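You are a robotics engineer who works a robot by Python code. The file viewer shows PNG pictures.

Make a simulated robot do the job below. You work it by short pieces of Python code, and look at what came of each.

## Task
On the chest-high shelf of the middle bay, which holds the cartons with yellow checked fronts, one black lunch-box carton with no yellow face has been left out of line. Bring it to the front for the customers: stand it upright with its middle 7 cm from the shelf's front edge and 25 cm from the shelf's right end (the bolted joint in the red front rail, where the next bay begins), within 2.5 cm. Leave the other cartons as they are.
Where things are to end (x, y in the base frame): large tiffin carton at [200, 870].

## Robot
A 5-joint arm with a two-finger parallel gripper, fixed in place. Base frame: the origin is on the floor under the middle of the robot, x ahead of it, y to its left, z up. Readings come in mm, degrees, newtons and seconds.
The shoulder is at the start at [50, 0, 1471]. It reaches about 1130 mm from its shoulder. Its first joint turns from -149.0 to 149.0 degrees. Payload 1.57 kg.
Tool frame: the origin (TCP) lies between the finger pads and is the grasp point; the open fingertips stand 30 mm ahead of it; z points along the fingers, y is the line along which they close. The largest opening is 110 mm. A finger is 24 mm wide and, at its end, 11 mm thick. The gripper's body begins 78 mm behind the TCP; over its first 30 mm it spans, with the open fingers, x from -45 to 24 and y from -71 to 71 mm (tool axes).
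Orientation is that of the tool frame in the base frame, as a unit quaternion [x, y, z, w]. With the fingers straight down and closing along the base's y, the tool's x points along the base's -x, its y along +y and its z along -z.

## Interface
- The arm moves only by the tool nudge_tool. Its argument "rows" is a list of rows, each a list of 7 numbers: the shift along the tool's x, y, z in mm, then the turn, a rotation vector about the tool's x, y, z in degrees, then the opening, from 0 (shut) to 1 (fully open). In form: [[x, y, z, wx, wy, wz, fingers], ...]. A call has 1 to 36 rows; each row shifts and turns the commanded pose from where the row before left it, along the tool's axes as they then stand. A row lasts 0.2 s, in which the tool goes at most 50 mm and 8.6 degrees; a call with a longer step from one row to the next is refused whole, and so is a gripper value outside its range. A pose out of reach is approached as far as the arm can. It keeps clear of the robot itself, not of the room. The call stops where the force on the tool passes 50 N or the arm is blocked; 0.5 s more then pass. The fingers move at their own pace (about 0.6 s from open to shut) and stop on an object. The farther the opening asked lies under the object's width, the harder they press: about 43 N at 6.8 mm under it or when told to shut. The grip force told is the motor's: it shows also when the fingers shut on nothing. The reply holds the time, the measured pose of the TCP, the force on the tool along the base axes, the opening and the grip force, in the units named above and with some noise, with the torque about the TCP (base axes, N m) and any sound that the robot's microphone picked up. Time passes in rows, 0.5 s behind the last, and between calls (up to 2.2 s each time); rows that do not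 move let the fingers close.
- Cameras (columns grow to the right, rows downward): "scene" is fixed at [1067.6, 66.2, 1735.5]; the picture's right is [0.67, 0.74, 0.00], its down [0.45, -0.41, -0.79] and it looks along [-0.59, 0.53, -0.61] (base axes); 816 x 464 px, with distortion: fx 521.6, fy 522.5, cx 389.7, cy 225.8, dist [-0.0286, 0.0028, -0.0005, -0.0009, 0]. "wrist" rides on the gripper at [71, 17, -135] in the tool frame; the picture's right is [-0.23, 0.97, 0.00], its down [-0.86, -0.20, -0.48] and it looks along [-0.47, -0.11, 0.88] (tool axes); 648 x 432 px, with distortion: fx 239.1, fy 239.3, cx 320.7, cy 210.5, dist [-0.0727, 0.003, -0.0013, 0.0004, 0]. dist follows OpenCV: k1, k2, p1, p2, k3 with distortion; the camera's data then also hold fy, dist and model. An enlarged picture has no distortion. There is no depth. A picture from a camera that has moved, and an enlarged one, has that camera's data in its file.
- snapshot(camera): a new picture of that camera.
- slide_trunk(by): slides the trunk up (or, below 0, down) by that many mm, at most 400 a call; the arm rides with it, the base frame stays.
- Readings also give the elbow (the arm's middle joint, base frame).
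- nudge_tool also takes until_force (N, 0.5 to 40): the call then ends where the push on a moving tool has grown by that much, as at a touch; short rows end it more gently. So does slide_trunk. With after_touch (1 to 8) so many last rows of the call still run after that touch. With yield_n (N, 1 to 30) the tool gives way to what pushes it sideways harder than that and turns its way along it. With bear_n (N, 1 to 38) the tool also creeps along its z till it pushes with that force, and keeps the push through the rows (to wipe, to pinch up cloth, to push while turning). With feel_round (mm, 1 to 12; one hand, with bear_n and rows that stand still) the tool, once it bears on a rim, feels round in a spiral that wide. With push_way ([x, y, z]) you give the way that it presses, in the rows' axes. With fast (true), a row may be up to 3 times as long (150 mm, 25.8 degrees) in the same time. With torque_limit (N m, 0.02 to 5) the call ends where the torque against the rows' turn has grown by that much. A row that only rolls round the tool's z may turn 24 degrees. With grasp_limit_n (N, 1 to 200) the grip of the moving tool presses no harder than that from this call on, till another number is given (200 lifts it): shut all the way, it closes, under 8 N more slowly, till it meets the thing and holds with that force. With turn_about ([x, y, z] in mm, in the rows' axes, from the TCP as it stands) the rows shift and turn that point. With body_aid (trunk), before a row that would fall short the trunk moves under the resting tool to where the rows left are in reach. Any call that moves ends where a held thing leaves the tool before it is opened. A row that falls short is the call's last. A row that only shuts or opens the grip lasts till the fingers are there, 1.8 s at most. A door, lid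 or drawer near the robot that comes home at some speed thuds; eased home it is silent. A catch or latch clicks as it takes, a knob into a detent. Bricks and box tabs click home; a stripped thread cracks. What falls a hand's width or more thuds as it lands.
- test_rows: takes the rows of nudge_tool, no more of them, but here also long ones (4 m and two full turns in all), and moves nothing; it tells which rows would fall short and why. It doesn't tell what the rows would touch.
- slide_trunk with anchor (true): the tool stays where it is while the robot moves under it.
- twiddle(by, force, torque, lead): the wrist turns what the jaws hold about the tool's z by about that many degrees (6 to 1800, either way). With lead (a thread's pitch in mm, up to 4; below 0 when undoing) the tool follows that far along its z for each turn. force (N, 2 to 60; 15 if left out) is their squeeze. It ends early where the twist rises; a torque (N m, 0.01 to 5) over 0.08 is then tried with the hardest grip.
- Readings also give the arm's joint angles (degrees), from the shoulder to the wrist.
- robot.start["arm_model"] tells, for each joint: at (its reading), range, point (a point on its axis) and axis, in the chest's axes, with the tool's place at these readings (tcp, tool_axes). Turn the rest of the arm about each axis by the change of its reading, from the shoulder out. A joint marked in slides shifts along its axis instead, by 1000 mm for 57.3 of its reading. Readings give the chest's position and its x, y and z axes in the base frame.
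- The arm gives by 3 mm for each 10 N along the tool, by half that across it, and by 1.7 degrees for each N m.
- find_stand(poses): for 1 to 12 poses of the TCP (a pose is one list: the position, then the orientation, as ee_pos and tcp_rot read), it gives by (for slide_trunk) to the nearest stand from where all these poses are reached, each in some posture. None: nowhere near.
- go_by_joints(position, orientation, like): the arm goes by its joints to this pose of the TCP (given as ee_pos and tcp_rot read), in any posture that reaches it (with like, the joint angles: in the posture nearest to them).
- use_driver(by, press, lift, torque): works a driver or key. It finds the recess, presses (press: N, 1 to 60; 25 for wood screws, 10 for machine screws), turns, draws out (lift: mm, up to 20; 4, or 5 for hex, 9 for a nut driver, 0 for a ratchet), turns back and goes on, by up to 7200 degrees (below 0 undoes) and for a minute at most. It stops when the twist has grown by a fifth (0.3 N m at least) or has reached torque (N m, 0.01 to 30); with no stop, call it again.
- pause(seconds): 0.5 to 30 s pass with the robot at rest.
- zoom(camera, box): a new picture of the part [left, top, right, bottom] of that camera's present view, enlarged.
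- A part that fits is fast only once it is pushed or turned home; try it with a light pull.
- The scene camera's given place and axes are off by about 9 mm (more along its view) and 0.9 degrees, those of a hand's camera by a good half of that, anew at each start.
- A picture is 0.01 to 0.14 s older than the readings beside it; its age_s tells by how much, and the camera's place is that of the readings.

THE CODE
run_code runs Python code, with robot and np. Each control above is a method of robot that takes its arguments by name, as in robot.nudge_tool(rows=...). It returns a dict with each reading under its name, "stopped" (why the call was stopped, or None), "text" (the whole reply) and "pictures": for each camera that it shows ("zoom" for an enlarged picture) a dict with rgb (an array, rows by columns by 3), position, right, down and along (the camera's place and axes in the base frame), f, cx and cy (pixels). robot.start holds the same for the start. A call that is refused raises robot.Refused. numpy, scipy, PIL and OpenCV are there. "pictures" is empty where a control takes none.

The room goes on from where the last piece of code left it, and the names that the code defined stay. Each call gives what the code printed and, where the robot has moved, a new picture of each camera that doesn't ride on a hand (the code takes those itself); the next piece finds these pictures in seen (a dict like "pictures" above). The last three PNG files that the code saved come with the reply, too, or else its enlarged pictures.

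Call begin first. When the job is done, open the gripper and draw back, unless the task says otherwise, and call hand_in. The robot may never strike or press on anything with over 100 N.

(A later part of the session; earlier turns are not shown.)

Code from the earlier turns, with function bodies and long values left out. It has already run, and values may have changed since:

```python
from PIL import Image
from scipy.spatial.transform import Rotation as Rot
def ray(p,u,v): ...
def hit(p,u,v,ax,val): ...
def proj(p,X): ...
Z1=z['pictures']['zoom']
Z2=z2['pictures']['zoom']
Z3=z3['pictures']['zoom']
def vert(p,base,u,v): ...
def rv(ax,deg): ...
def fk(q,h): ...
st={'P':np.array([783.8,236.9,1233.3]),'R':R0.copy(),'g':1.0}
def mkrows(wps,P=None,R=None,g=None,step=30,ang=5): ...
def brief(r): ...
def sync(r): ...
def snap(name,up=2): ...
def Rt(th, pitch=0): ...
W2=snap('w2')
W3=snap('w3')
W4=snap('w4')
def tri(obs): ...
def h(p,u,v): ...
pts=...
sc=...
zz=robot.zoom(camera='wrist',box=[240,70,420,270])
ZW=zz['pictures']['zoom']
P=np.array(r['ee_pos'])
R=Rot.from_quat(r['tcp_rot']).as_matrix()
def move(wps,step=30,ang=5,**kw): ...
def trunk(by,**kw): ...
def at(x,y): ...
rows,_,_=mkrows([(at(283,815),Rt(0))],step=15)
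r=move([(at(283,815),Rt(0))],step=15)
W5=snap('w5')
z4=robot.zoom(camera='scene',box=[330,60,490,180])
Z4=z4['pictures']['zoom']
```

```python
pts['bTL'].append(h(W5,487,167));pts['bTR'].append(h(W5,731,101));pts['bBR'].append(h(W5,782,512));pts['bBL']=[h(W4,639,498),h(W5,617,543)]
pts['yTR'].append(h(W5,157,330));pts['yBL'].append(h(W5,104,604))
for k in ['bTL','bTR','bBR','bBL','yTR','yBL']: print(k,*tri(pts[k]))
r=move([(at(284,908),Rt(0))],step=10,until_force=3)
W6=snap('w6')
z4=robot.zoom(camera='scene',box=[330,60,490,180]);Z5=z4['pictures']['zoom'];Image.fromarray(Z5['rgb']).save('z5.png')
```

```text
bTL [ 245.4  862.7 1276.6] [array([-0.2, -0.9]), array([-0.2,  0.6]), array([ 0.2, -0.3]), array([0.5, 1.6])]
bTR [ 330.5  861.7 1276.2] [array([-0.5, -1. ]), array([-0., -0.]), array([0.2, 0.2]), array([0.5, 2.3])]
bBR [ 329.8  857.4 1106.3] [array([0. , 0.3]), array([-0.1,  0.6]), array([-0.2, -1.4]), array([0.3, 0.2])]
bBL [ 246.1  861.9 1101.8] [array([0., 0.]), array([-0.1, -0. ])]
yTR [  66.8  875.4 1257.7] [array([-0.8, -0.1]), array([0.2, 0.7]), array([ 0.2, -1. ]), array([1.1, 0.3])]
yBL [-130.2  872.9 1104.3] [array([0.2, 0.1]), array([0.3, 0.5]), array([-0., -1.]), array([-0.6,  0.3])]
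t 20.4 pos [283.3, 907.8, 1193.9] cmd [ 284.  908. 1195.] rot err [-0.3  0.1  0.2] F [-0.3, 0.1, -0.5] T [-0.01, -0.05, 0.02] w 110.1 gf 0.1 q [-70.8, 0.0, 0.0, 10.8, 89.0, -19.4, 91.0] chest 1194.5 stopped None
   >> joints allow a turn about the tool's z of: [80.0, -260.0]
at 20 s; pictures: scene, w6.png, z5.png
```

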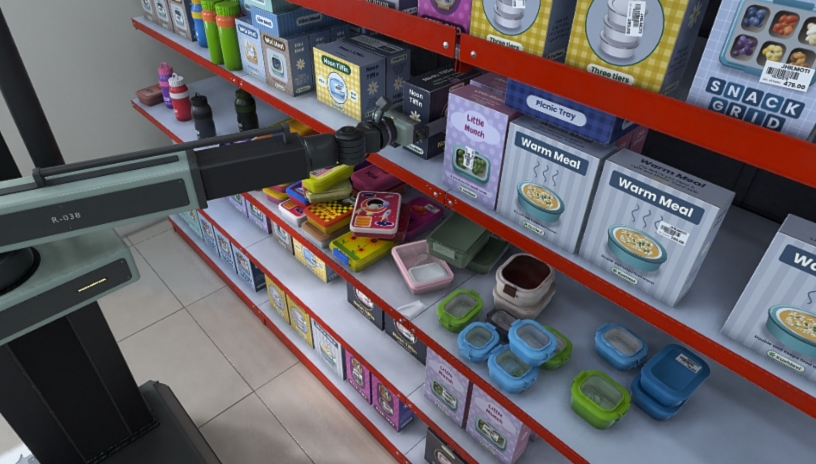

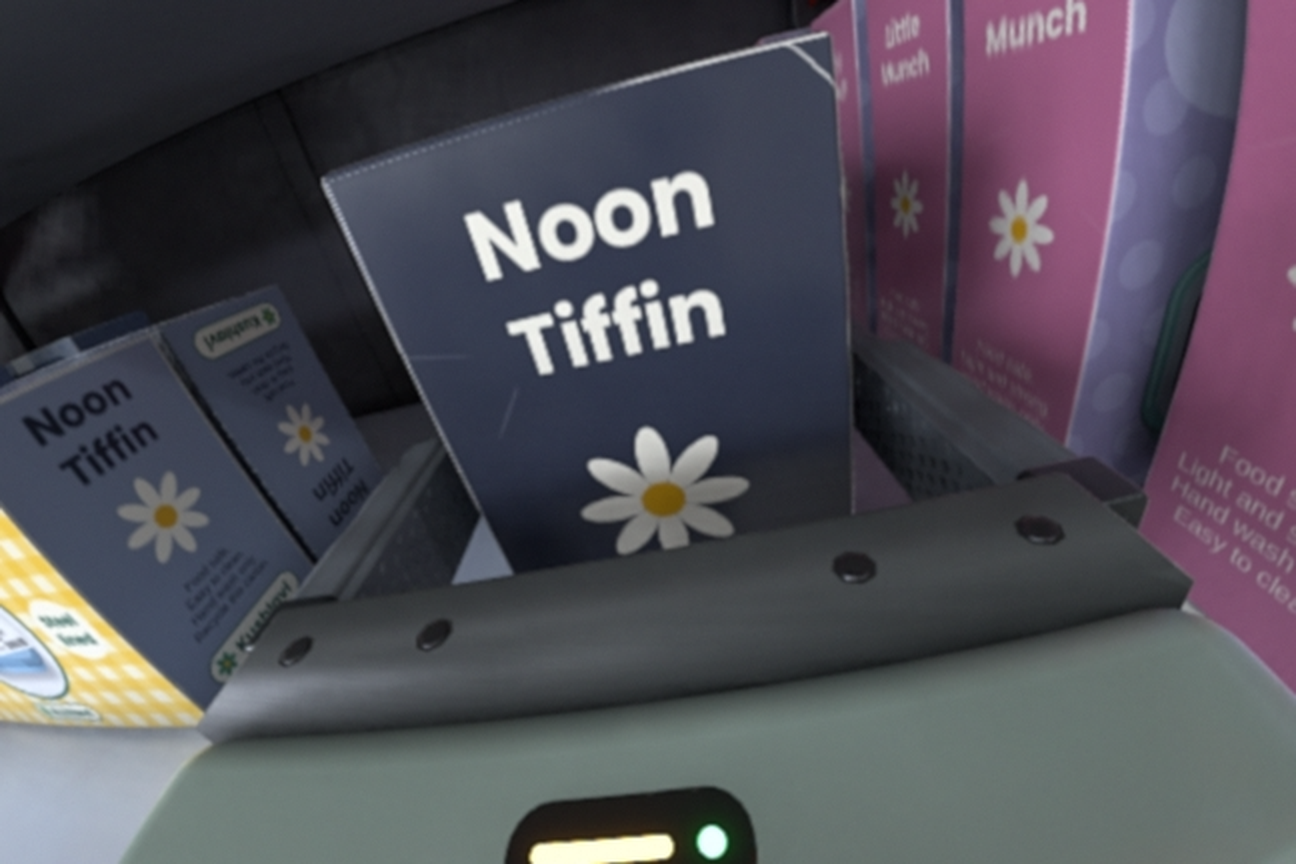

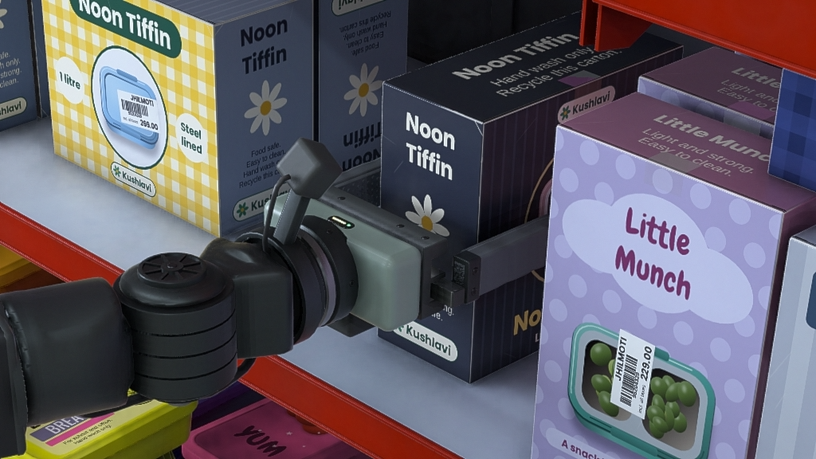

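```python
r=robot.nudge_tool(rows=[[1.2,0,0,0,0.3,0,1.0],[0,0,0,0,0,0,1.0]]);brief(r)
st['g']=0.0
r=robot.nudge_tool(rows=[[0,0,0,0,0,0,0.0]]+[[0,0,0,0,0,0,0.0]]*3,grasp_limit_n=25);brief(r)
W7=snap('w7')
z4=robot.zoom(camera='scene',box=[330,60,490,180]);Z6=z4['pictures']['zoom'];Image.fromarray(Z6['rgb']).save('z6.png')
D=41
def cpose(cx,cy,th):
    R=Rt(th);return (np.array(at(cx,cy))-D*R[:,2],R)
carry=[cpose(284,908+D,0),cpose(240,850,0)]+[cpose(240,850-12*t/70,t) for t in np.arange(5,71,5)]+[cpose(214,838,70)]
rows,_,_=mkrows(carry,step=20,ang=5)
print(len(rows));print(robot.test_rows(rows=rows)['text'])
```

```text
t 20.9 pos [283.9, 906.7, 1194.2] cmd [ 284.  908. 1195.] rot err [-0.2  0.1  0.1] F [0.5, -0.1, 0.5] T [-0.02, 0.02, 0.03] w 110.1 gf 0.0 q [-70.8, 0.0, 0.0, 10.8, 89.5, -19.4, 90.6] chest 1194.5 stopped None
   >> joints allow a turn about the tool's z of: [80.0, -260.0]
t 23.2 pos [282.9, 908.4, 1194.6] cmd [ 284.  908. 1195.] rot err [-0.1 -0.   0.1] F [-0.5, -0.5, -0.2] T [-0.27, 0.01, 0.04] w 83.4 gf 23.8 q [-70.8, 0.0, 0.0, 10.9, 89.6, -19.5, 90.4] chest 1194.5 stopped None
   >> mean force: [0.36, 0.25, 1.08]
   >> joints allow a turn about the tool's z of: [80.0, -260.0]
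23
every row is in reach
at 23 s; pictures: scene, w7.png, z6.png
```

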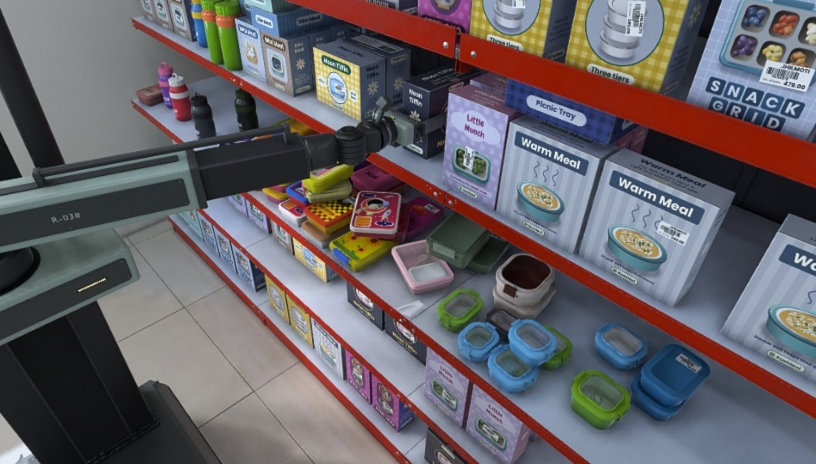

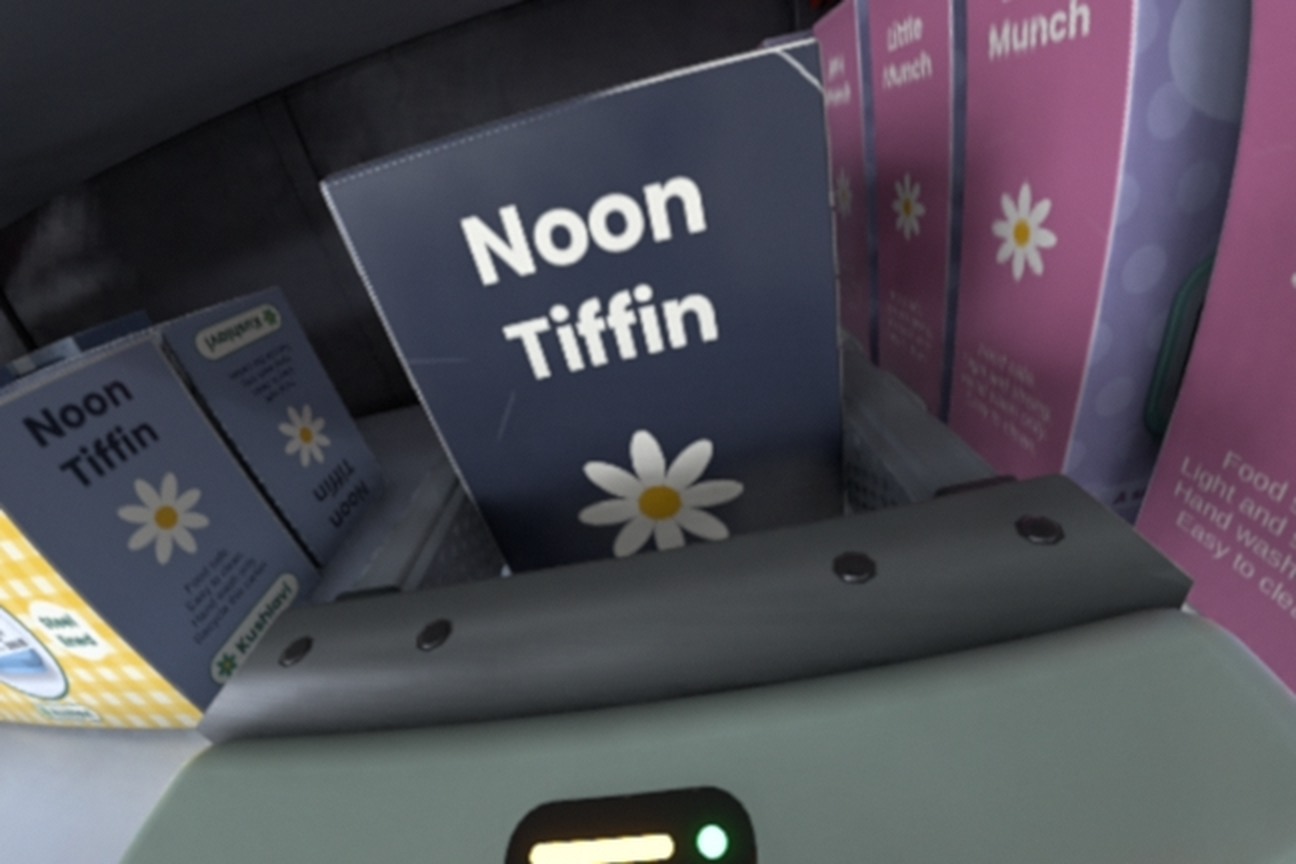

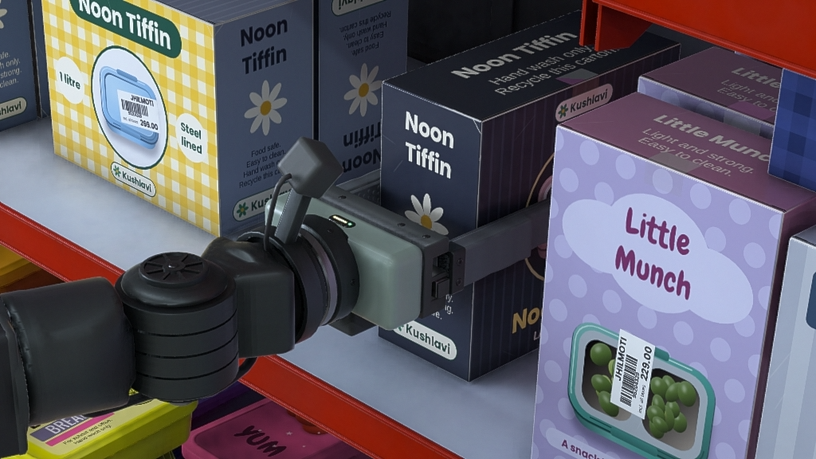

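```python
r=trunk(18)
r=robot.pause(seconds=1);brief(r)
W8=snap('w8')
z4=robot.zoom(camera='scene',box=[330,60,490,180]);Z7=z4['pictures']['zoom'];Image.fromarray(Z7['rgb']).save('z7.png')
```

```text
t 24.1 pos [282.0, 908.1, 1212.2] cmd [ 284.  908. 1213.] rot err [-0.2  0.1  0.1] F [0.6, 0.1, -5.7] T [-0.27, 0.01, 0.01] w 83.4 gf 24.6 q [-70.8, 0.0, 0.0, 10.8, 89.5, -19.3, 90.5] chest 1213.2 stopped None
t 25.1 pos [282.0, 908.0, 1212.2] cmd [ 284.  908. 1213.] rot err [-0.1 -0.   0.1] F [0.4, 0.3, -4.8] T [-0.22, -0.02, 0.05] w 83.4 gf 24.2 q [-70.8, 0.0, 0.0, 10.8, 89.5, -19.3, 90.5] chest 1213.2 stopped None
   >> mean force: [0.06, -0.1, -4.7]
at 25 s; pictures: scene, w8.png, z7.png
```

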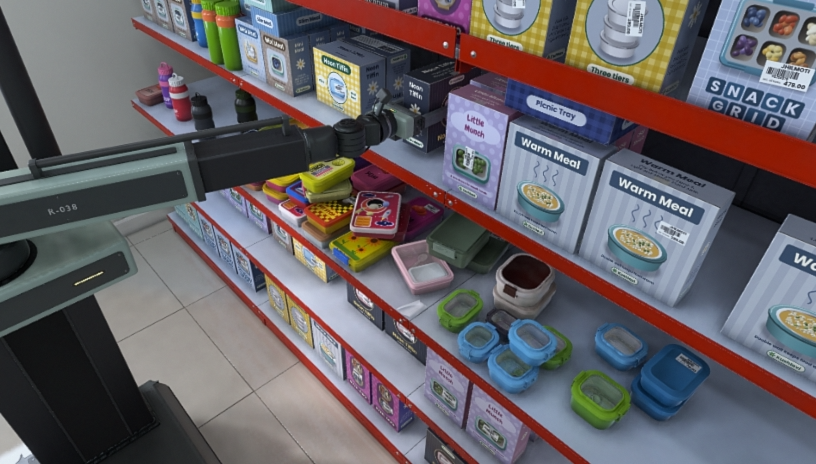

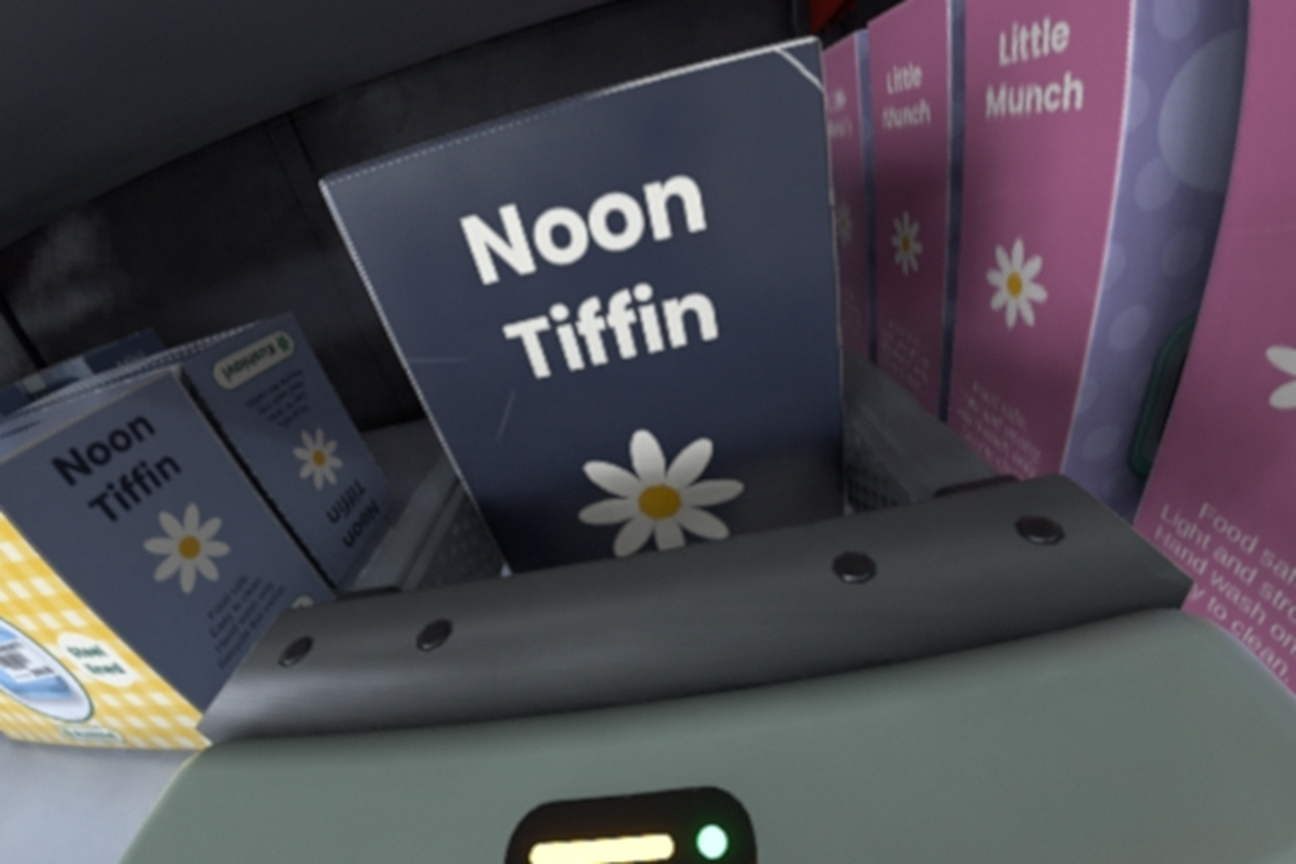

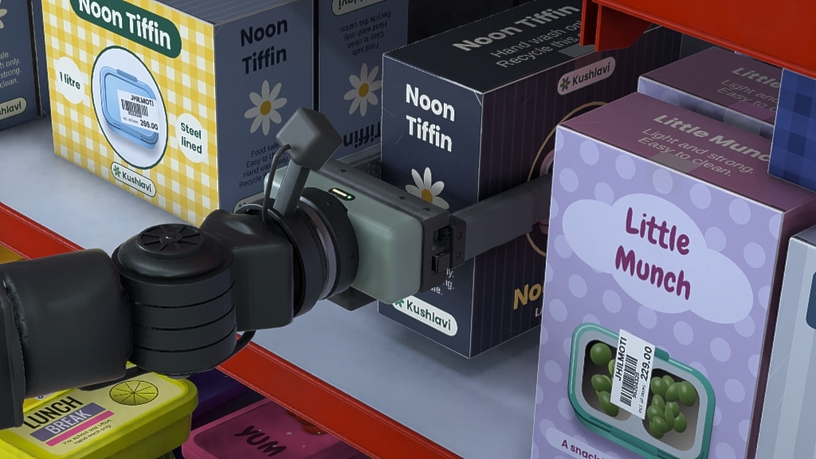

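```python
D=44
r=move([cpose(240,850,0)],step=12)
rows,_,_=mkrows([cpose(240,850-12*t/70,t) for t in np.arange(3,46,3)],step=20,ang=3)
print(robot.test_rows(rows=rows)['text'])
r=move([cpose(240,850-12*t/70,t) for t in np.arange(3,46,3)],step=20,ang=3)
W9=snap('w9')
z4=robot.zoom(camera='scene',box=[290,40,470,180]);Z8=z4['pictures']['zoom'];Image.fromarray(Z8['rgb']).save('z8.png')
```

```text
t 27.6 pos [239.7, 806.8, 1212.6] cmd [ 240.  806. 1213.] rot err [-0.3 -0.   0.1] F [0.9, -0.1, -4.3] T [-0.21, 0.0, -0.05] w 83.4 gf 24.1 q [-71.5, 0.0, 0.0, 4.5, 89.1, -18.6, 90.8] chest 1213.2 stopped None
   >> joints allow a turn about the tool's z of: [80.0, -260.0]
every row is in reach
t 31.6 pos [206.6, 811.5, 1214.2] cmd [ 208.9  811.2 1213. ] rot err [-0.1 -0.2  0.1] F [0.5, 0.6, -4.9] T [-0.18, 0.2, -0.02] w 83.4 gf 23.5 q [-90.9, 0.0, 0.0, 7.0, 89.8, 45.8, 89.9] chest 1212.8 stopped None
   >> joints allow a turn about the tool's z of: [80.0, -260.0]
at 32 s; pictures: scene, w9.png, z8.png
```

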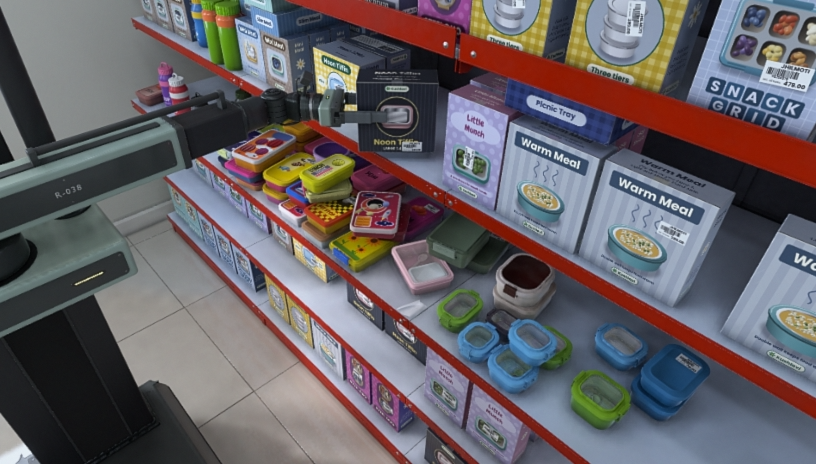

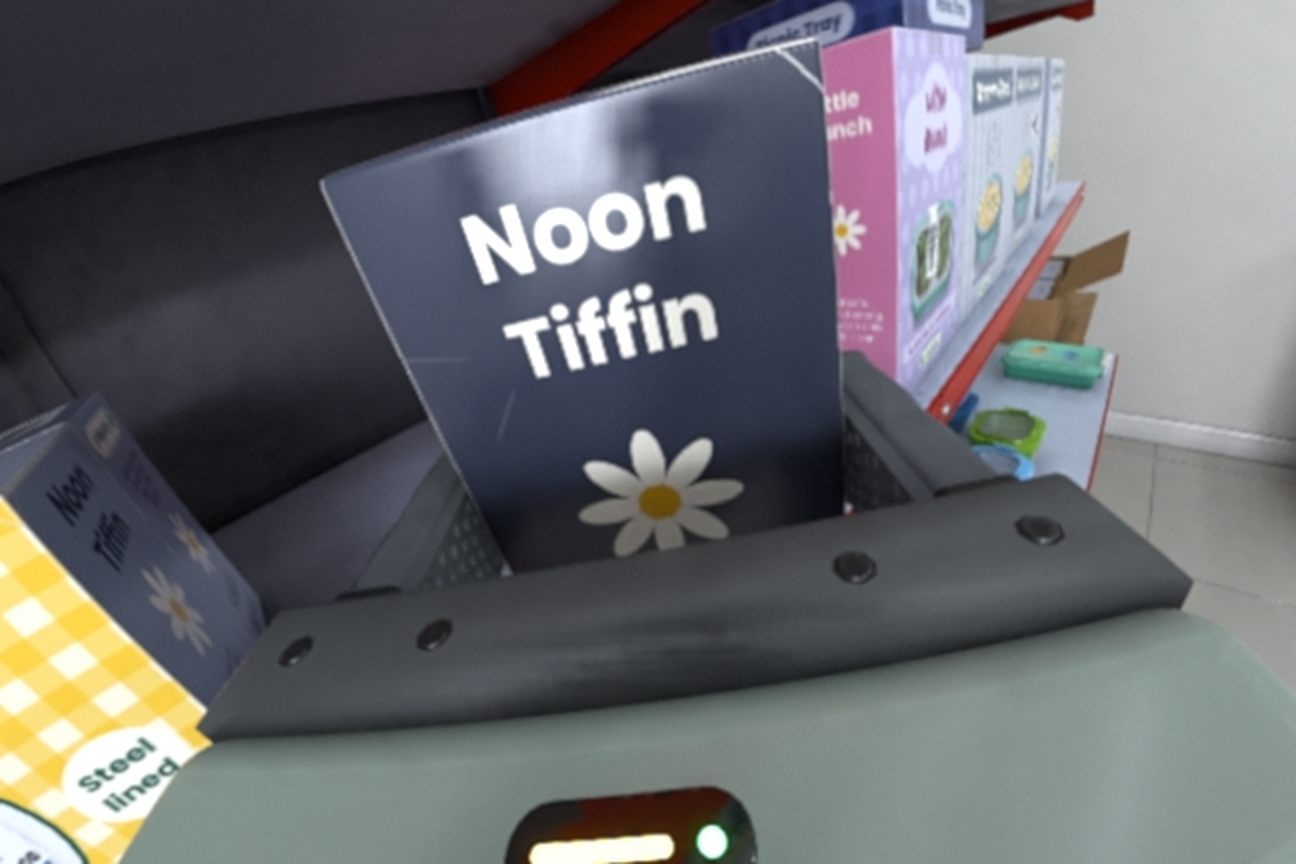

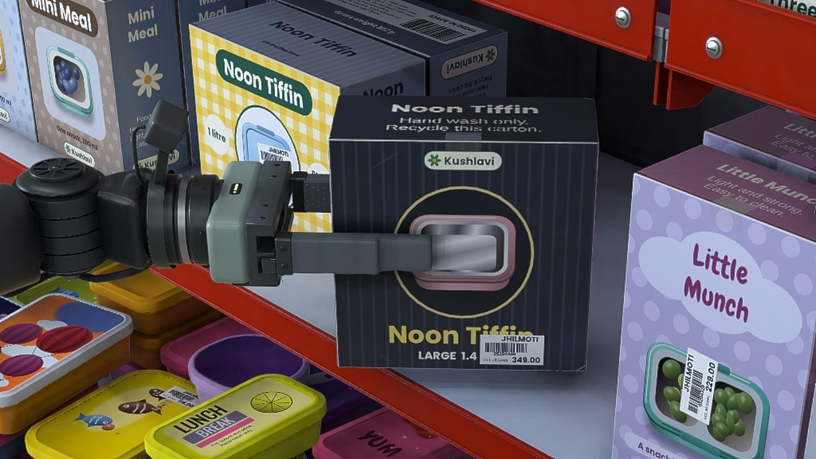

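```python
from scipy.optimize import least_squares
def corr(p,c,kind):
    M=np.stack([p['right'],p['down'],p['along']],1)
    q=dict(p);q['position']=np.array(p['position'])+M@c[:3]
    M2=M@Rot.from_rotvec(np.radians(c[3:])).as_matrix()
    q['right'],q['down'],q['along']=M2.T;return q
pts['bTL']=pts['bTL'][:4]+[h(W6,321,181)];pts['bTR']=pts['bTR'][:4]+[h(W6,830,33)]
sc['bBL']=(Z2,239,345)
obs=[]
for k,o in pts.items():
    for p,u,v in o: obs.append((k,'w',p,u,v))
for k,(p,u,v) in sc.items(): obs.append((k,'s',p,u,v))
names=list(pts)
X0={k:tri(pts[k])[0] for k in names}
# held carton in Z8 (tool frame model)
P8=np.array(r['ee_pos']);R8=Rot.from_quat(r['tcp_rot']).as_matrix()
held=[((330,139),('t','r','n')),((598,142),('t','r','f')),((338,367),('b','r','n')),((587,371),('b','r','f')),((338,96),('t','l','n')),((595,98),('t','l','f'))]
def res(x,show=False):
    cw,cs=x[:6],x[6:12];L,zs_,H,yn=x[12:16];X=dict(zip(names,x[16:].reshape(-1,3)))
    out=list(cw[:3]/4)+list(cw[3:]/0.4)+list(cs[:3]/7)+list(cs[3:]/0.7)
    for k,kind,p,u,v in obs:
        q=corr(p,cw if kind=='w' else cs,kind);e=(proj(q,X[k])[0]-[u,v])/(0.7 if kind=='w' else 2.0);out+=list(e)
    for k in ['bBR','bBL','yBL','yBR','mBL','joint']: out.append((X[k][2]-zs_)/0.7)
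    for k in ['bTL','bTR','bfarTR']: out.append((X[k][2]-zs_-H)/0.7)
    for a,b in [('bTL','bBL'),('bTR','bBR'),('yTL','yBL'),('yTR','yBR'),('mTL','mBL')]: out+=list((X[a]-X[b])[:2]/0.7)
    out.append(((X['bTL'][1]+X['bTR'][1])/2-yn)/1)
    out.append((np.linalg.norm(X['bfarTR']-X['bTR'])-L)/1)
    out.append((np.linalg.norm(X['bTL']-X['bTR'])-85)/1.5)
    for (u,v),(a,b,c) in held:
        t=np.array([zs_-1194.5+(H if a=='t' else 0),42.5 if b=='r' else -42.5,yn-908+(L if c=='f' else 0)])
        out+=list((proj(corr(Z8,cs,'s'),P8+R8@t)[0]-[u,v])/2.5)
    return np.array(out)
x0=np.concatenate([np.zeros(12),[172,1102,172,863]]+[X0[k] for k in names])
sol=least_squares(res,x0,loss='soft_l1');x=sol.x
np.set_printoptions(precision=2,suppress=True)
print('cost',sol.cost,len(sol.fun));print('cw',x[:6],'cs',x[6:12],'L,zs,H,yn',x[12:16])
for k,v in zip(names,x[16:].reshape(-1,3)): print(k,v)
CW,CS=x[:6].copy(),x[6:12].copy()
np.set_printoptions(precision=1,suppress=True)
```

```text
cost 21.765716065791842 144
cw [-6.52  0.1   8.42  0.26 -0.2  -0.12] cs [ 4.48 -3.    0.22  0.03  0.23  0.27] L,zs,H,yn [ 180.41 1103.96  171.37  865.94]
bTL [ 238.43  866.2  1275.38]
bTR [ 322.35  865.85 1275.65]
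bBR [ 321.92  866.08 1104.51]
bfarTR [ 321.1  1046.27 1275.2 ]
yTR [  59.    881.45 1256.74]
yTL [-136.91  879.21 1257.33]
yBL [-136.95  879.13 1103.84]
yBR [  59.02  881.45 1103.94]
mTL [ 419.3   818.64 1318.97]
mBL [ 419.23  818.75 1104.09]
joint [ 447.62  798.65 1103.85]
bBL [ 238.82  866.06 1103.8 ]
at 32 s; pictures: none, as the robot has not moved
```

```python
D=48
def clear(P,R,c=np.array([59,881.])):
    d=c-P[:2];return round(d@R[:2,2],1),round(d@R[:2,1],1)
wp=[cpose(243-(243-213)*(t-45)/25,845-5*(t-45)/25,t) for t in np.arange(47.5,70.1,2.5)]
for P,R in wp: print(P,clear(P,R))
r=move(wp,step=10,ang=3,until_force=4)
W10=snap('w10')
z4=robot.zoom(camera='scene',box=[280,30,470,180]);Z9=z4['pictures']['zoom'];Image.fromarray(Z9['rgb']).save('z9.png')
```

```text
[ 204.6  812.1 1213. ] (np.float64(-60.8), np.float64(-149.2))
[ 200.2  813.1 1213. ] (np.float64(-64.6), np.float64(-142.8))
[ 195.9  814.3 1213. ] (np.float64(-68.0), np.float64(-136.3))
[ 191.7  815.5 1213. ] (np.float64(-71.1), np.float64(-129.8))
[ 187.5  816.7 1213. ] (np.float64(-73.8), np.float64(-123.3))
[ 183.4  818.  1213. ] (np.float64(-76.3), np.float64(-116.8))
[ 179.4  819.3 1213. ] (np.float64(-78.3), np.float64(-110.3))
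[ 175.5  820.7 1213. ] (np.float64(-80.1), np.float64(-103.9))
[ 171.7  822.1 1213. ] (np.float64(-81.6), np.float64(-97.5))
[ 167.9  823.6 1213. ] (np.float64(-82.7), np.float64(-91.2))
t 34.1 pos [167.2, 823.1, 1212.9] cmd [ 167.9  823.6 1213. ] rot err [-0.1 -0.3  0.2] F [0.4, 0.3, -5.0] T [-0.08, 0.2, 0.02] w 83.4 gf 23.6 q [-98.2, 0.0, 0.0, 13.1, 89.8, 78.0, 89.9] chest 1212.8 stopped None
   >> joints allow a turn about the tool's z of: [80.0, -260.0]
at 34 s; pictures: scene, w10.png, z9.png
```

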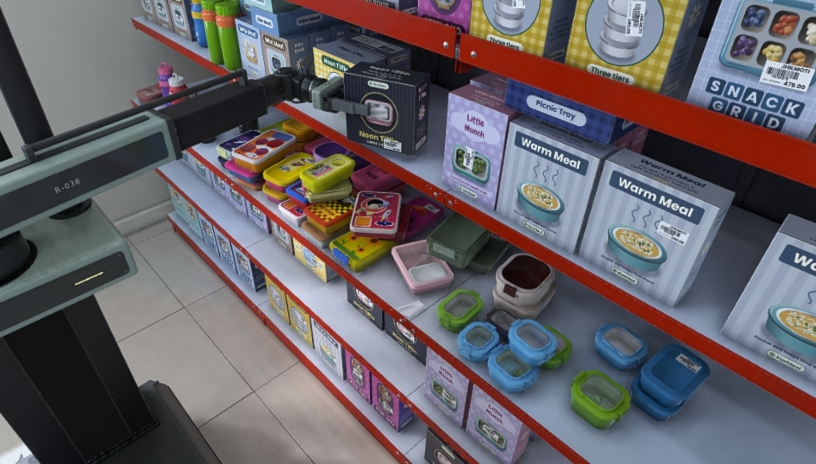

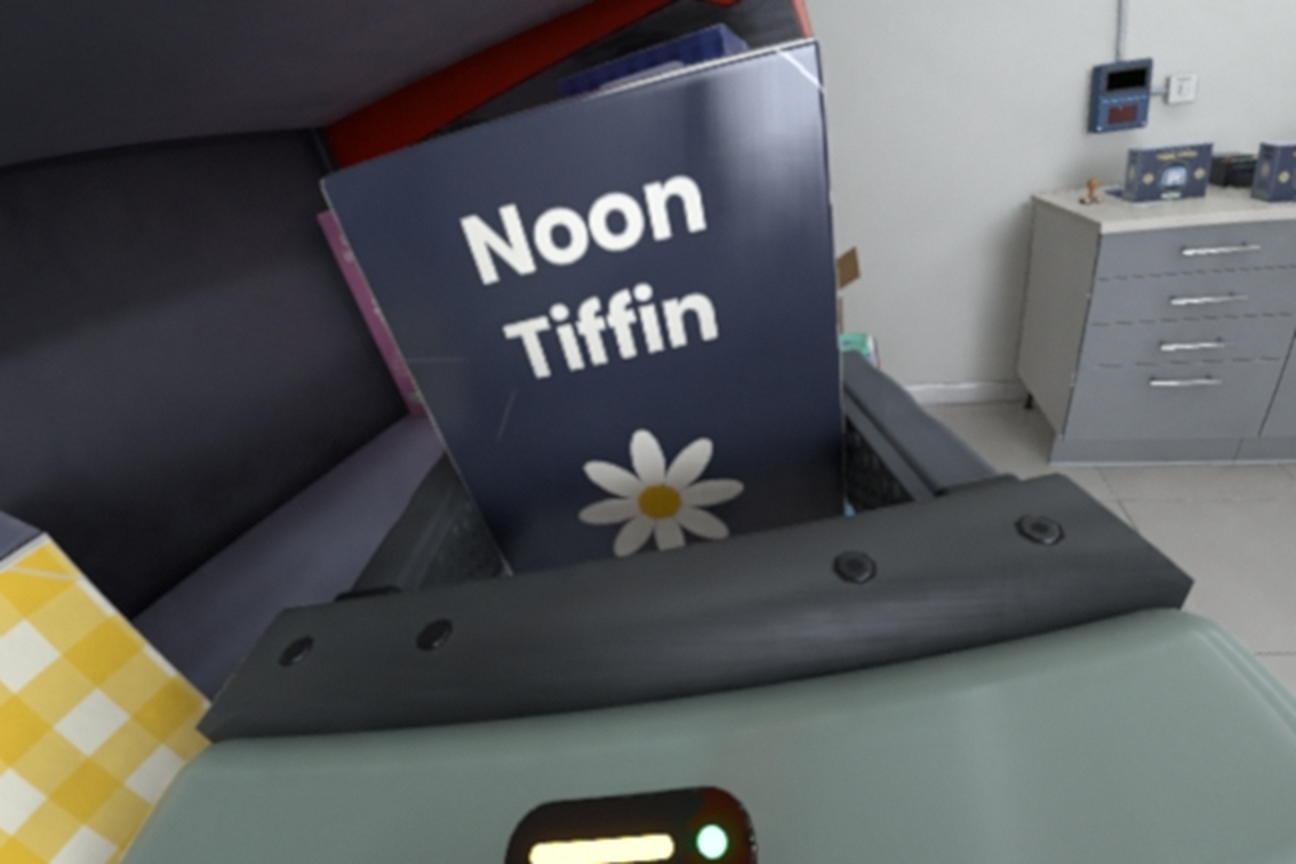

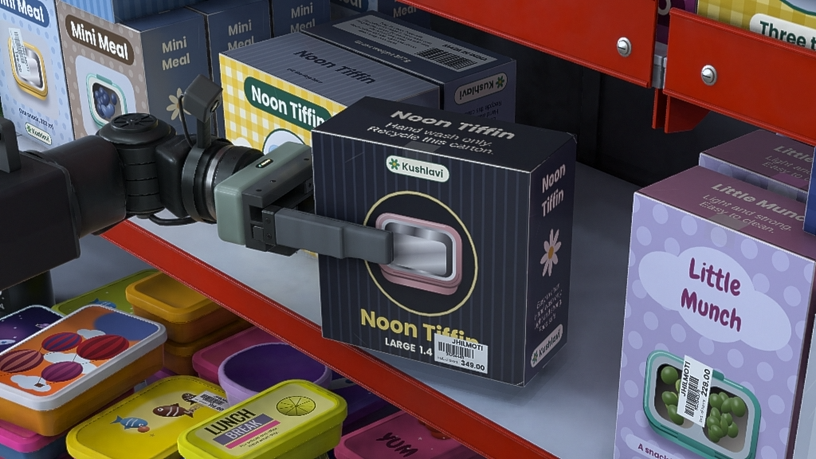

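```python
r=trunk(-13,until_force=3)
r=robot.pause(seconds=0.6);brief(r)
r=trunk(-5,until_force=4)
r=robot.pause(seconds=0.8);brief(r)
z4=robot.zoom(camera='scene',box=[280,30,470,180]);Z10=z4['pictures']['zoom'];Image.fromarray(Z10['rgb']).save('z10.png')
```

```text
t 35.7 pos [166.8, 823.0, 1200.4] cmd [ 167.9  823.6 1200. ] rot err [-0.  -0.   0.2] F [-0.6, 1.0, -5.2] T [-0.07, 0.21, 0.0] w 83.4 gf 23.8 q [-98.2, 0.0, 0.0, 13.1, 90.0, 78.0, 90.1] chest 1202.0 stopped None
t 36.3 pos [166.8, 823.1, 1200.3] cmd [ 167.9  823.6 1200. ] rot err [-0.1 -0.   0.1] F [-0.1, 0.5, -4.4] T [-0.03, 0.21, 0.01] w 83.4 gf 23.9 q [-98.2, 0.0, 0.0, 13.1, 90.0, 78.0, 90.1] chest 1202.0 stopped None
   >> mean force: [-0.15, 0.02, -4.8]
t 37.6 pos [167.6, 823.2, 1195.7] cmd [ 167.9  823.6 1195. ] rot err [-0.   0.2  0. ] F [1.3, 6.2, 26.1] T [-0.28, 0.69, -0.11] w 83.5 gf 24.1 q [-98.1, 0.0, 0.0, 13.2, 90.1, 78.0, 89.9] chest 1193.9 stopped the force on the tool changed by as much as was asked; the commanded pose is now the measured one
   >> stopped: the force on the tool changed by as much as was asked; the commanded pose is now the measured one
t 38.4 pos [167.6, 823.2, 1195.7] cmd [ 167.9  823.6 1195.7] rot err [-0.   0.1  0. ] F [2.3, 5.2, 26.4] T [-0.23, 0.68, -0.07] w 83.5 gf 24.4 q [-98.1, 0.0, 0.0, 13.2, 90.1, 78.0, 89.9] chest 1193.5 stopped None
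   >> mean force: [2.19, 5.63, 27.36]
at 38 s; pictures: scene, z10.png
```

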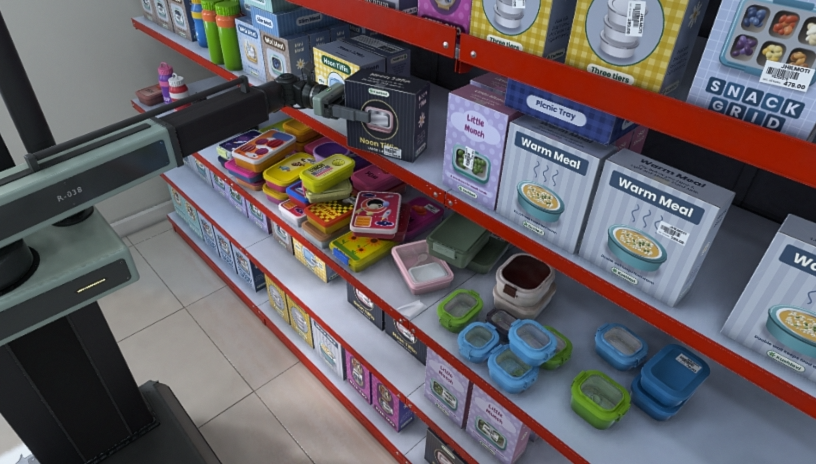

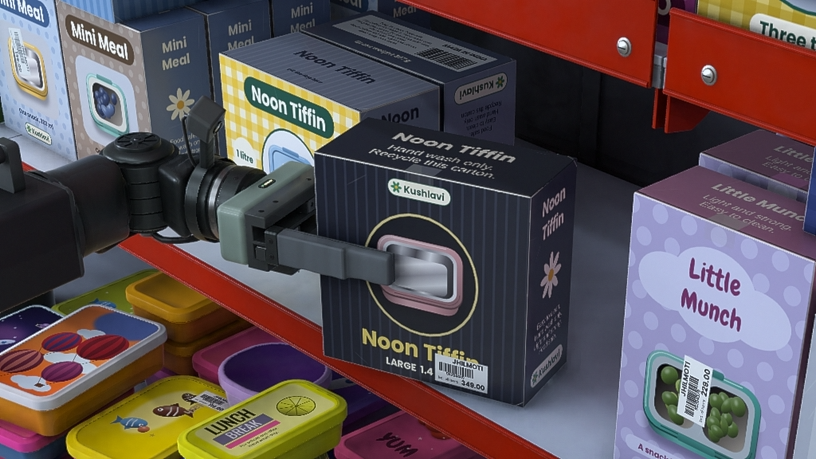

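```python
r=trunk(1.5)
r=robot.pause(seconds=0.6);brief(r)
if abs(r['contact_force'][2])<30:
    st['g']=0.95
    r=robot.nudge_tool(rows=[[0,0,0,0,0,0,0.95]]*4);brief(r)
W11=snap('w11')
z4=robot.zoom(camera='scene',box=[280,30,470,180]);Z10=z4['pictures']['zoom'];Image.fromarray(Z10['rgb']).save('z10.png')
```

```text
t 38.9 pos [167.6, 822.8, 1195.7] cmd [ 167.9  823.6 1197.2] rot err [ 0.3 -0.  -0. ] F [1.7, 5.9, 22.8] T [-0.17, 0.78, -0.08] w 83.5 gf 24.3 q [-98.1, 0.0, 0.0, 13.2, 90.0, 78.0, 90.2] chest 1193.4 stopped None
t 39.5 pos [167.6, 822.7, 1195.7] cmd [ 167.9  823.6 1197.2] rot err [ 0.2 -0.1  0. ] F [3.0, 5.1, 21.3] T [-0.17, 0.72, -0.05] w 83.5 gf 23.6 q [-98.1, 0.0, 0.0, 13.2, 90.0, 78.0, 90.2] chest 1193.5 stopped None
   >> mean force: [2.02, 5.1, 21.81]
t 41.7 pos [167.5, 824.5, 1193.6] cmd [ 167.9  823.6 1197.2] rot err [0.3 0.1 0. ] F [-0.7, 0.3, 0.1] T [0.0, -0.03, 0.02] w 104.6 gf 0.0 q [-98.1, 0.0, 0.0, 13.2, 90.1, 78.0, 90.4] chest 1195.9 stopped None
   >> mean force: [0.19, 0.79, 4.96]
   >> joints allow a turn about the tool's z of: [80.0, -260.0]
at 42 s; pictures: scene, w11.png, z10.png
```

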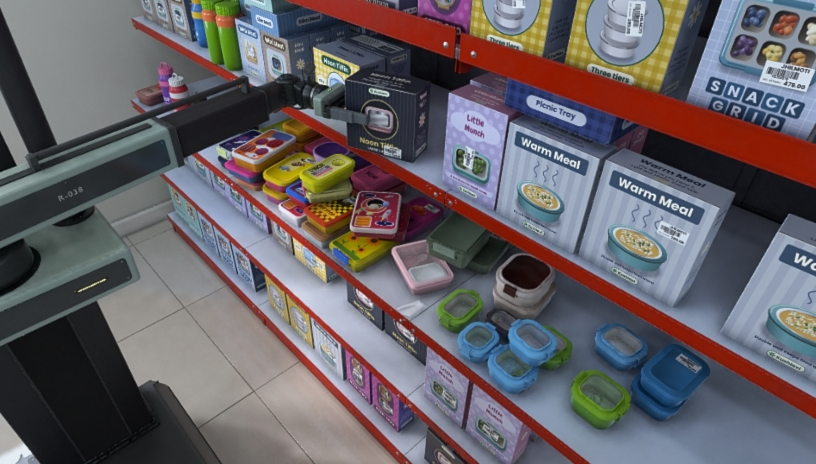

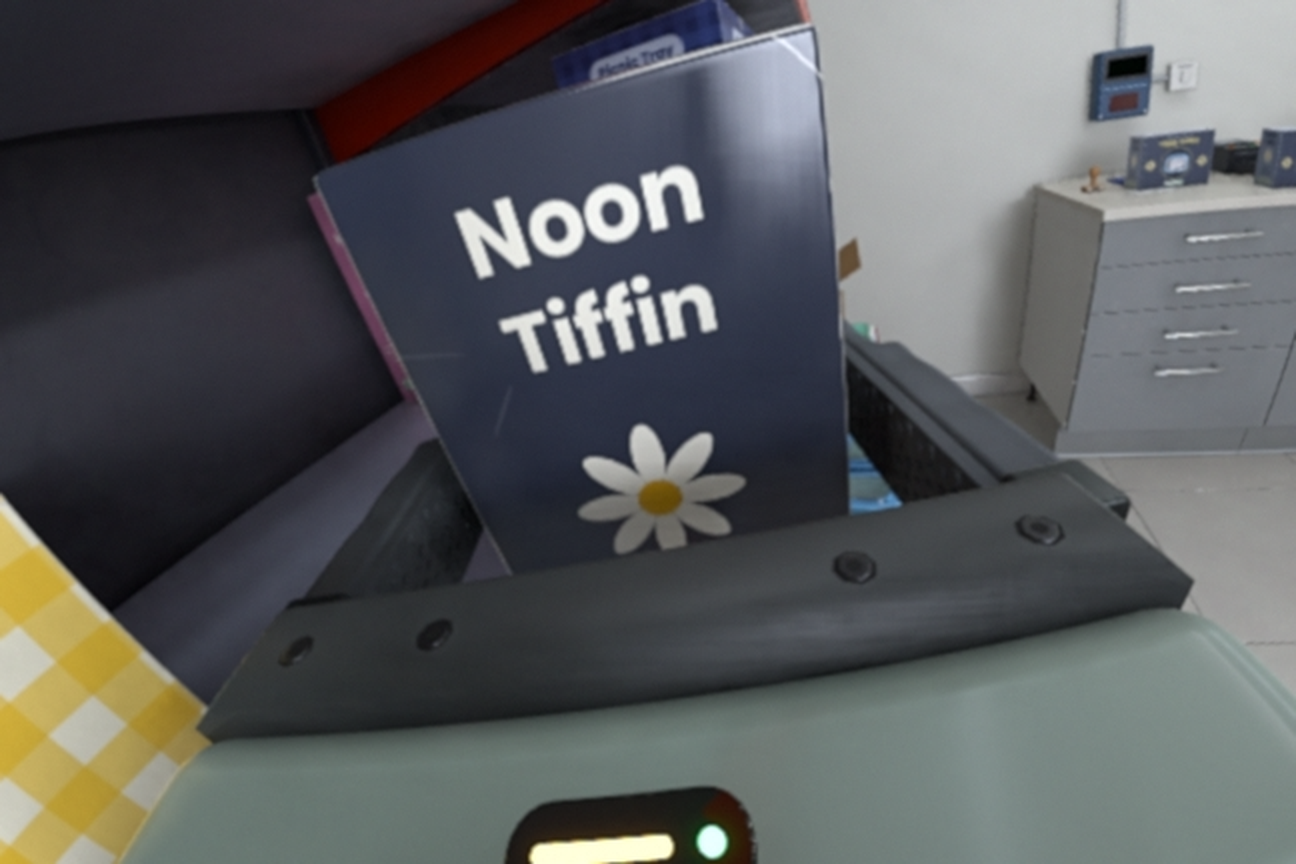

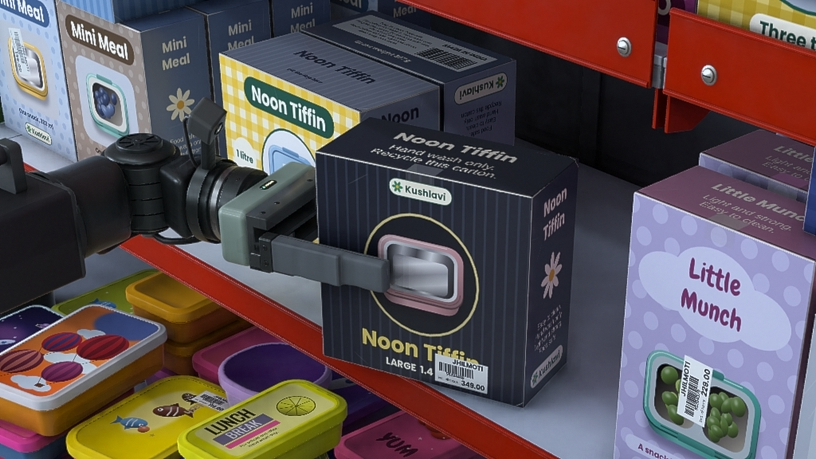

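```python
st['P']=np.array(r['ee_pos'],float);st['R']=Rt(70)
P1=st['P']-97*Rt(70)[:,2]
r=move([(P1,Rt(70))],step=10,until_force=3)
if not r['stopped']:
    r=move([(at(P1[0]-8,690),Rt(70))],step=15,until_force=4)
z4=robot.zoom(camera='scene',box=[280,30,470,180]);Z11=z4['pictures']['zoom'];Image.fromarray(Z11['rgb']).save('z11.png')
W12=snap('w12')
hh=st['P'][2]
qs=[np.array(q,float) for q in ([-90,1.5,90,70,90],[-58,1.5,90,0,90],[-58,1.5,90,-42,90])]
path=[fk(qs[0],hh)]+[fk(qs[0]+(qs[1]-qs[0])*t,hh) for t in np.linspace(0,1,13)[1:]]+[fk(qs[1]+(qs[2]-qs[1])*t,hh) for t in np.linspace(0,1,9)[1:]]
for P,R in path[::2]: print(P,P+R@[0,-66,30],P+R@[0,66,30])
rows,_,_=mkrows(path,step=30,ang=6);print(len(rows),robot.test_rows(rows=rows)['text'])
```

```text
t 46.0 pos [77.1, 789.2, 1195.2] cmd [  76.3  791.3 1193.6] rot err [0.4 0.1 0.1] F [-0.6, 0.1, 0.2] T [0.0, -0.02, 0.01] w 104.6 gf 0.2 q [-105.5, 0.0, 0.0, 12.3, 89.9, 85.4, 90.4] chest 1195.9 stopped None
   >> joints allow a turn about the tool's z of: [80.0, -260.0]
t 50.5 pos [68.9, 689.0, 1195.6] cmd [  68.3  690.  1193.6] rot err [ 0.4 -0.   0.1] F [0.2, 0.0, 0.0] T [0.01, 0.03, -0.01] w 104.6 gf 0.1 q [-108.7, 0.0, 0.0, 6.9, 89.9, 88.5, 90.4] chest 1195.9 stopped None
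   >> joints allow a turn about the tool's z of: [80.0, -260.0]
[ 273.6  627.7 1193.6] [ 279.3  700.  1193.6] [ 324.4  576.  1193.6]
[ 314.1  649.6 1193.6] [ 311.7  722.  1193.6] [ 370.2  603.7 1193.6]
[ 351.5  665.4 1193.6] [ 341.1  737.1 1193.6] [ 412.4  626.  1193.6]
[ 385.6  675.  1193.6] [ 367.3  745.1 1193.6] [ 450.4  642.5 1193.6]
[ 416.1  678.2 1193.6] [ 390.2  745.9 1193.6] [ 484.1  653.1 1193.6]
[ 442.8  674.9 1193.6] [ 409.7  739.4 1193.6] [ 513.2  657.5 1193.6]
[ 465.6  665.2 1193.6] [ 425.6  725.6 1193.6] [ 537.5  655.6 1193.6]
[ 426.7  684.8 1193.6] [ 376.3  736.9 1193.6] [ 499.1  688.5 1193.6]
[ 384.9  697.  1193.6] [ 325.9  739.  1193.6] [ 455.4  713.8 1193.6]
[ 341.6  701.3 1193.6] [ 275.9  731.9 1193.6] [ 407.9  730.7 1193.6]
[ 298.2  697.7 1193.6] [ 228.   715.8 1193.6] [ 358.   738.7 1193.6]
28 would fall short: row 20 (row 20: the arm can't take that pose from this posture; short by 3.0 mm and 1.0 degrees; another posture of the arm reaches the last pose; with body_aid the robot looks for a place from which the rows are in reach)
at 50 s; pictures: scene, z11.png, w12.png
```

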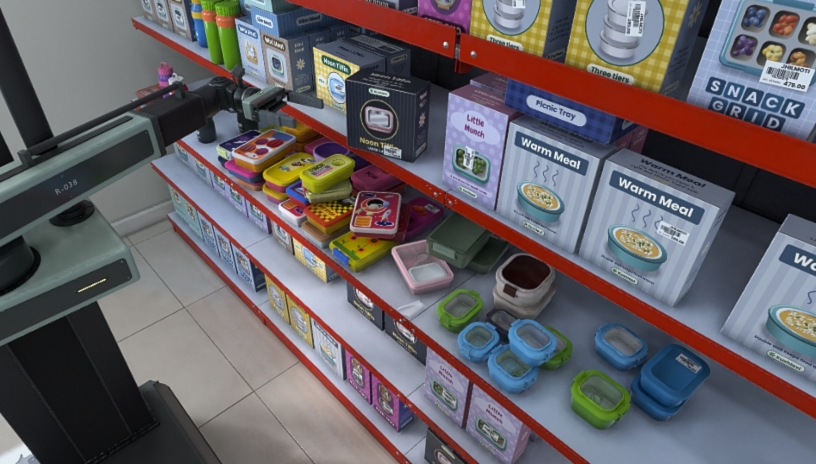

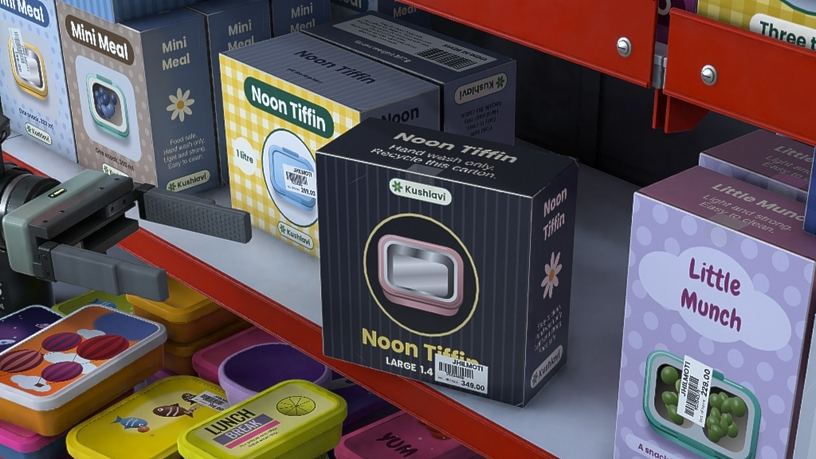

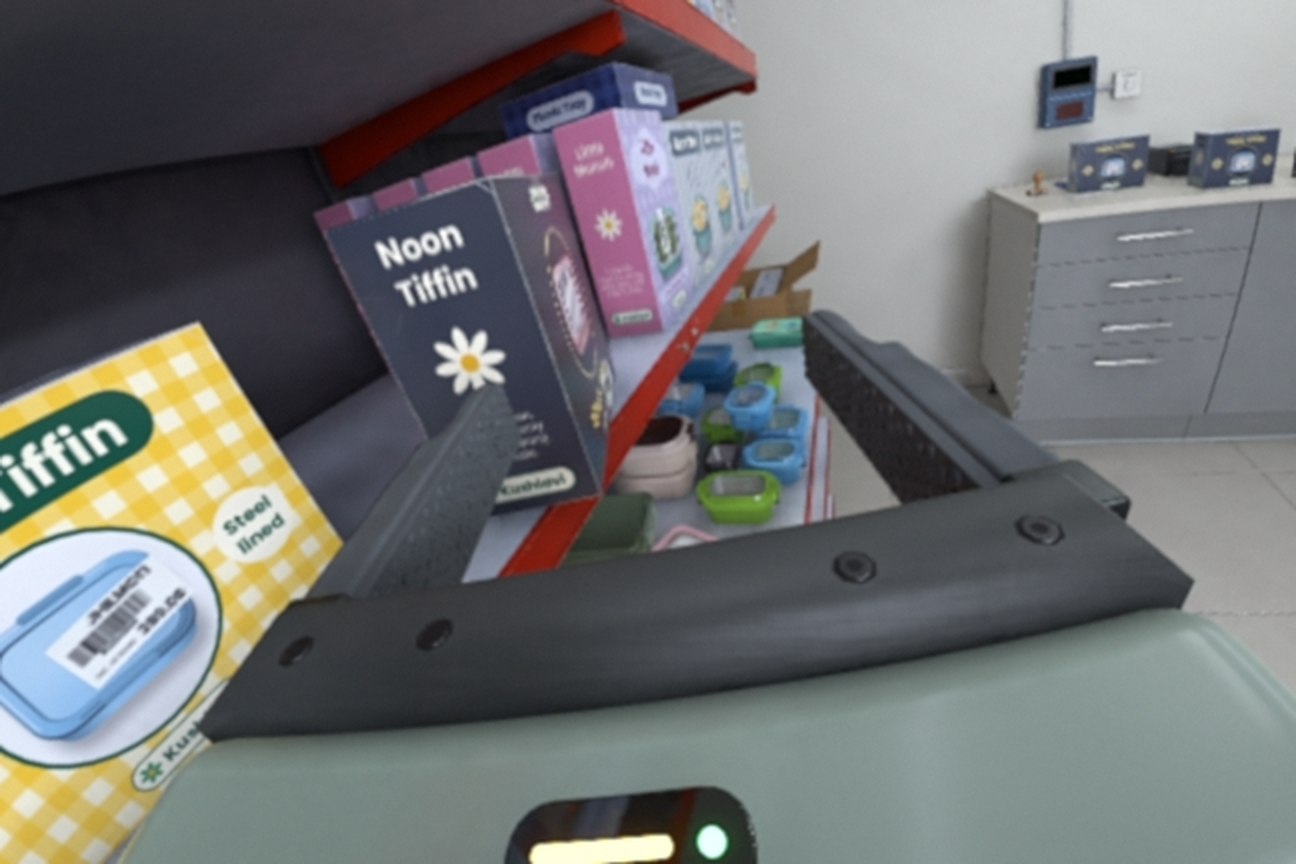

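```python
def resync(n=3):
    rs=[robot.pause(seconds=0.5) for i in range(n)]
    st['P']=np.mean([q['ee_pos'] for q in rs],0);st['R']=Rot.from_quat([q['tcp_rot'] for q in rs]).mean().as_matrix();return rs[-1]
r=resync()
Wc=st['P']-238*st['R'][:,2];print(st['P'],Wc)
hh=Wc[2]
qs=[np.array(q,float) for q in ([-90,1.5,90,70,90],[-58,1.5,90,3,90],[-58,1.5,90,-3,90],[-58,1.5,90,-42,90])]
path=[([65,660,hh],Rt(70)),fk(qs[0],hh)]+[fk(qs[0]+(qs[1]-qs[0])*t,hh) for t in np.linspace(0,1,13)[1:]]+[fk(qs[2]+(qs[3]-qs[2])*t,hh) for t in np.linspace(0,1,9)]
rows,_,_=mkrows(path,step=30,ang=6.5);t=robot.test_rows(rows=rows)['text'];print(len(rows),t)
if 'every row is in reach' in t:
    r=move(path,step=30,ang=6.5)
    W13=snap('w13')
```

```text
[  69.   689.4 1195.5] [-154.5  607.6 1194.9]
30 every row is in reach
t 58.6 pos [296.6, 695.9, 1194.9] cmd [ 298.2  697.7 1194.9] rot err [-0.  -0.2  0. ] F [0.5, -0.1, 0.1] T [-0.03, -0.02, 0.0] w 104.6 gf 0.0 q [-58.0, 0.0, 0.0, 1.5, 89.9, -42.1, 89.8] chest 1195.9 stopped None
   >> joints allow a turn about the tool's z of: [80.0, -260.0]
at 59 s; pictures: scene, w13.png
```

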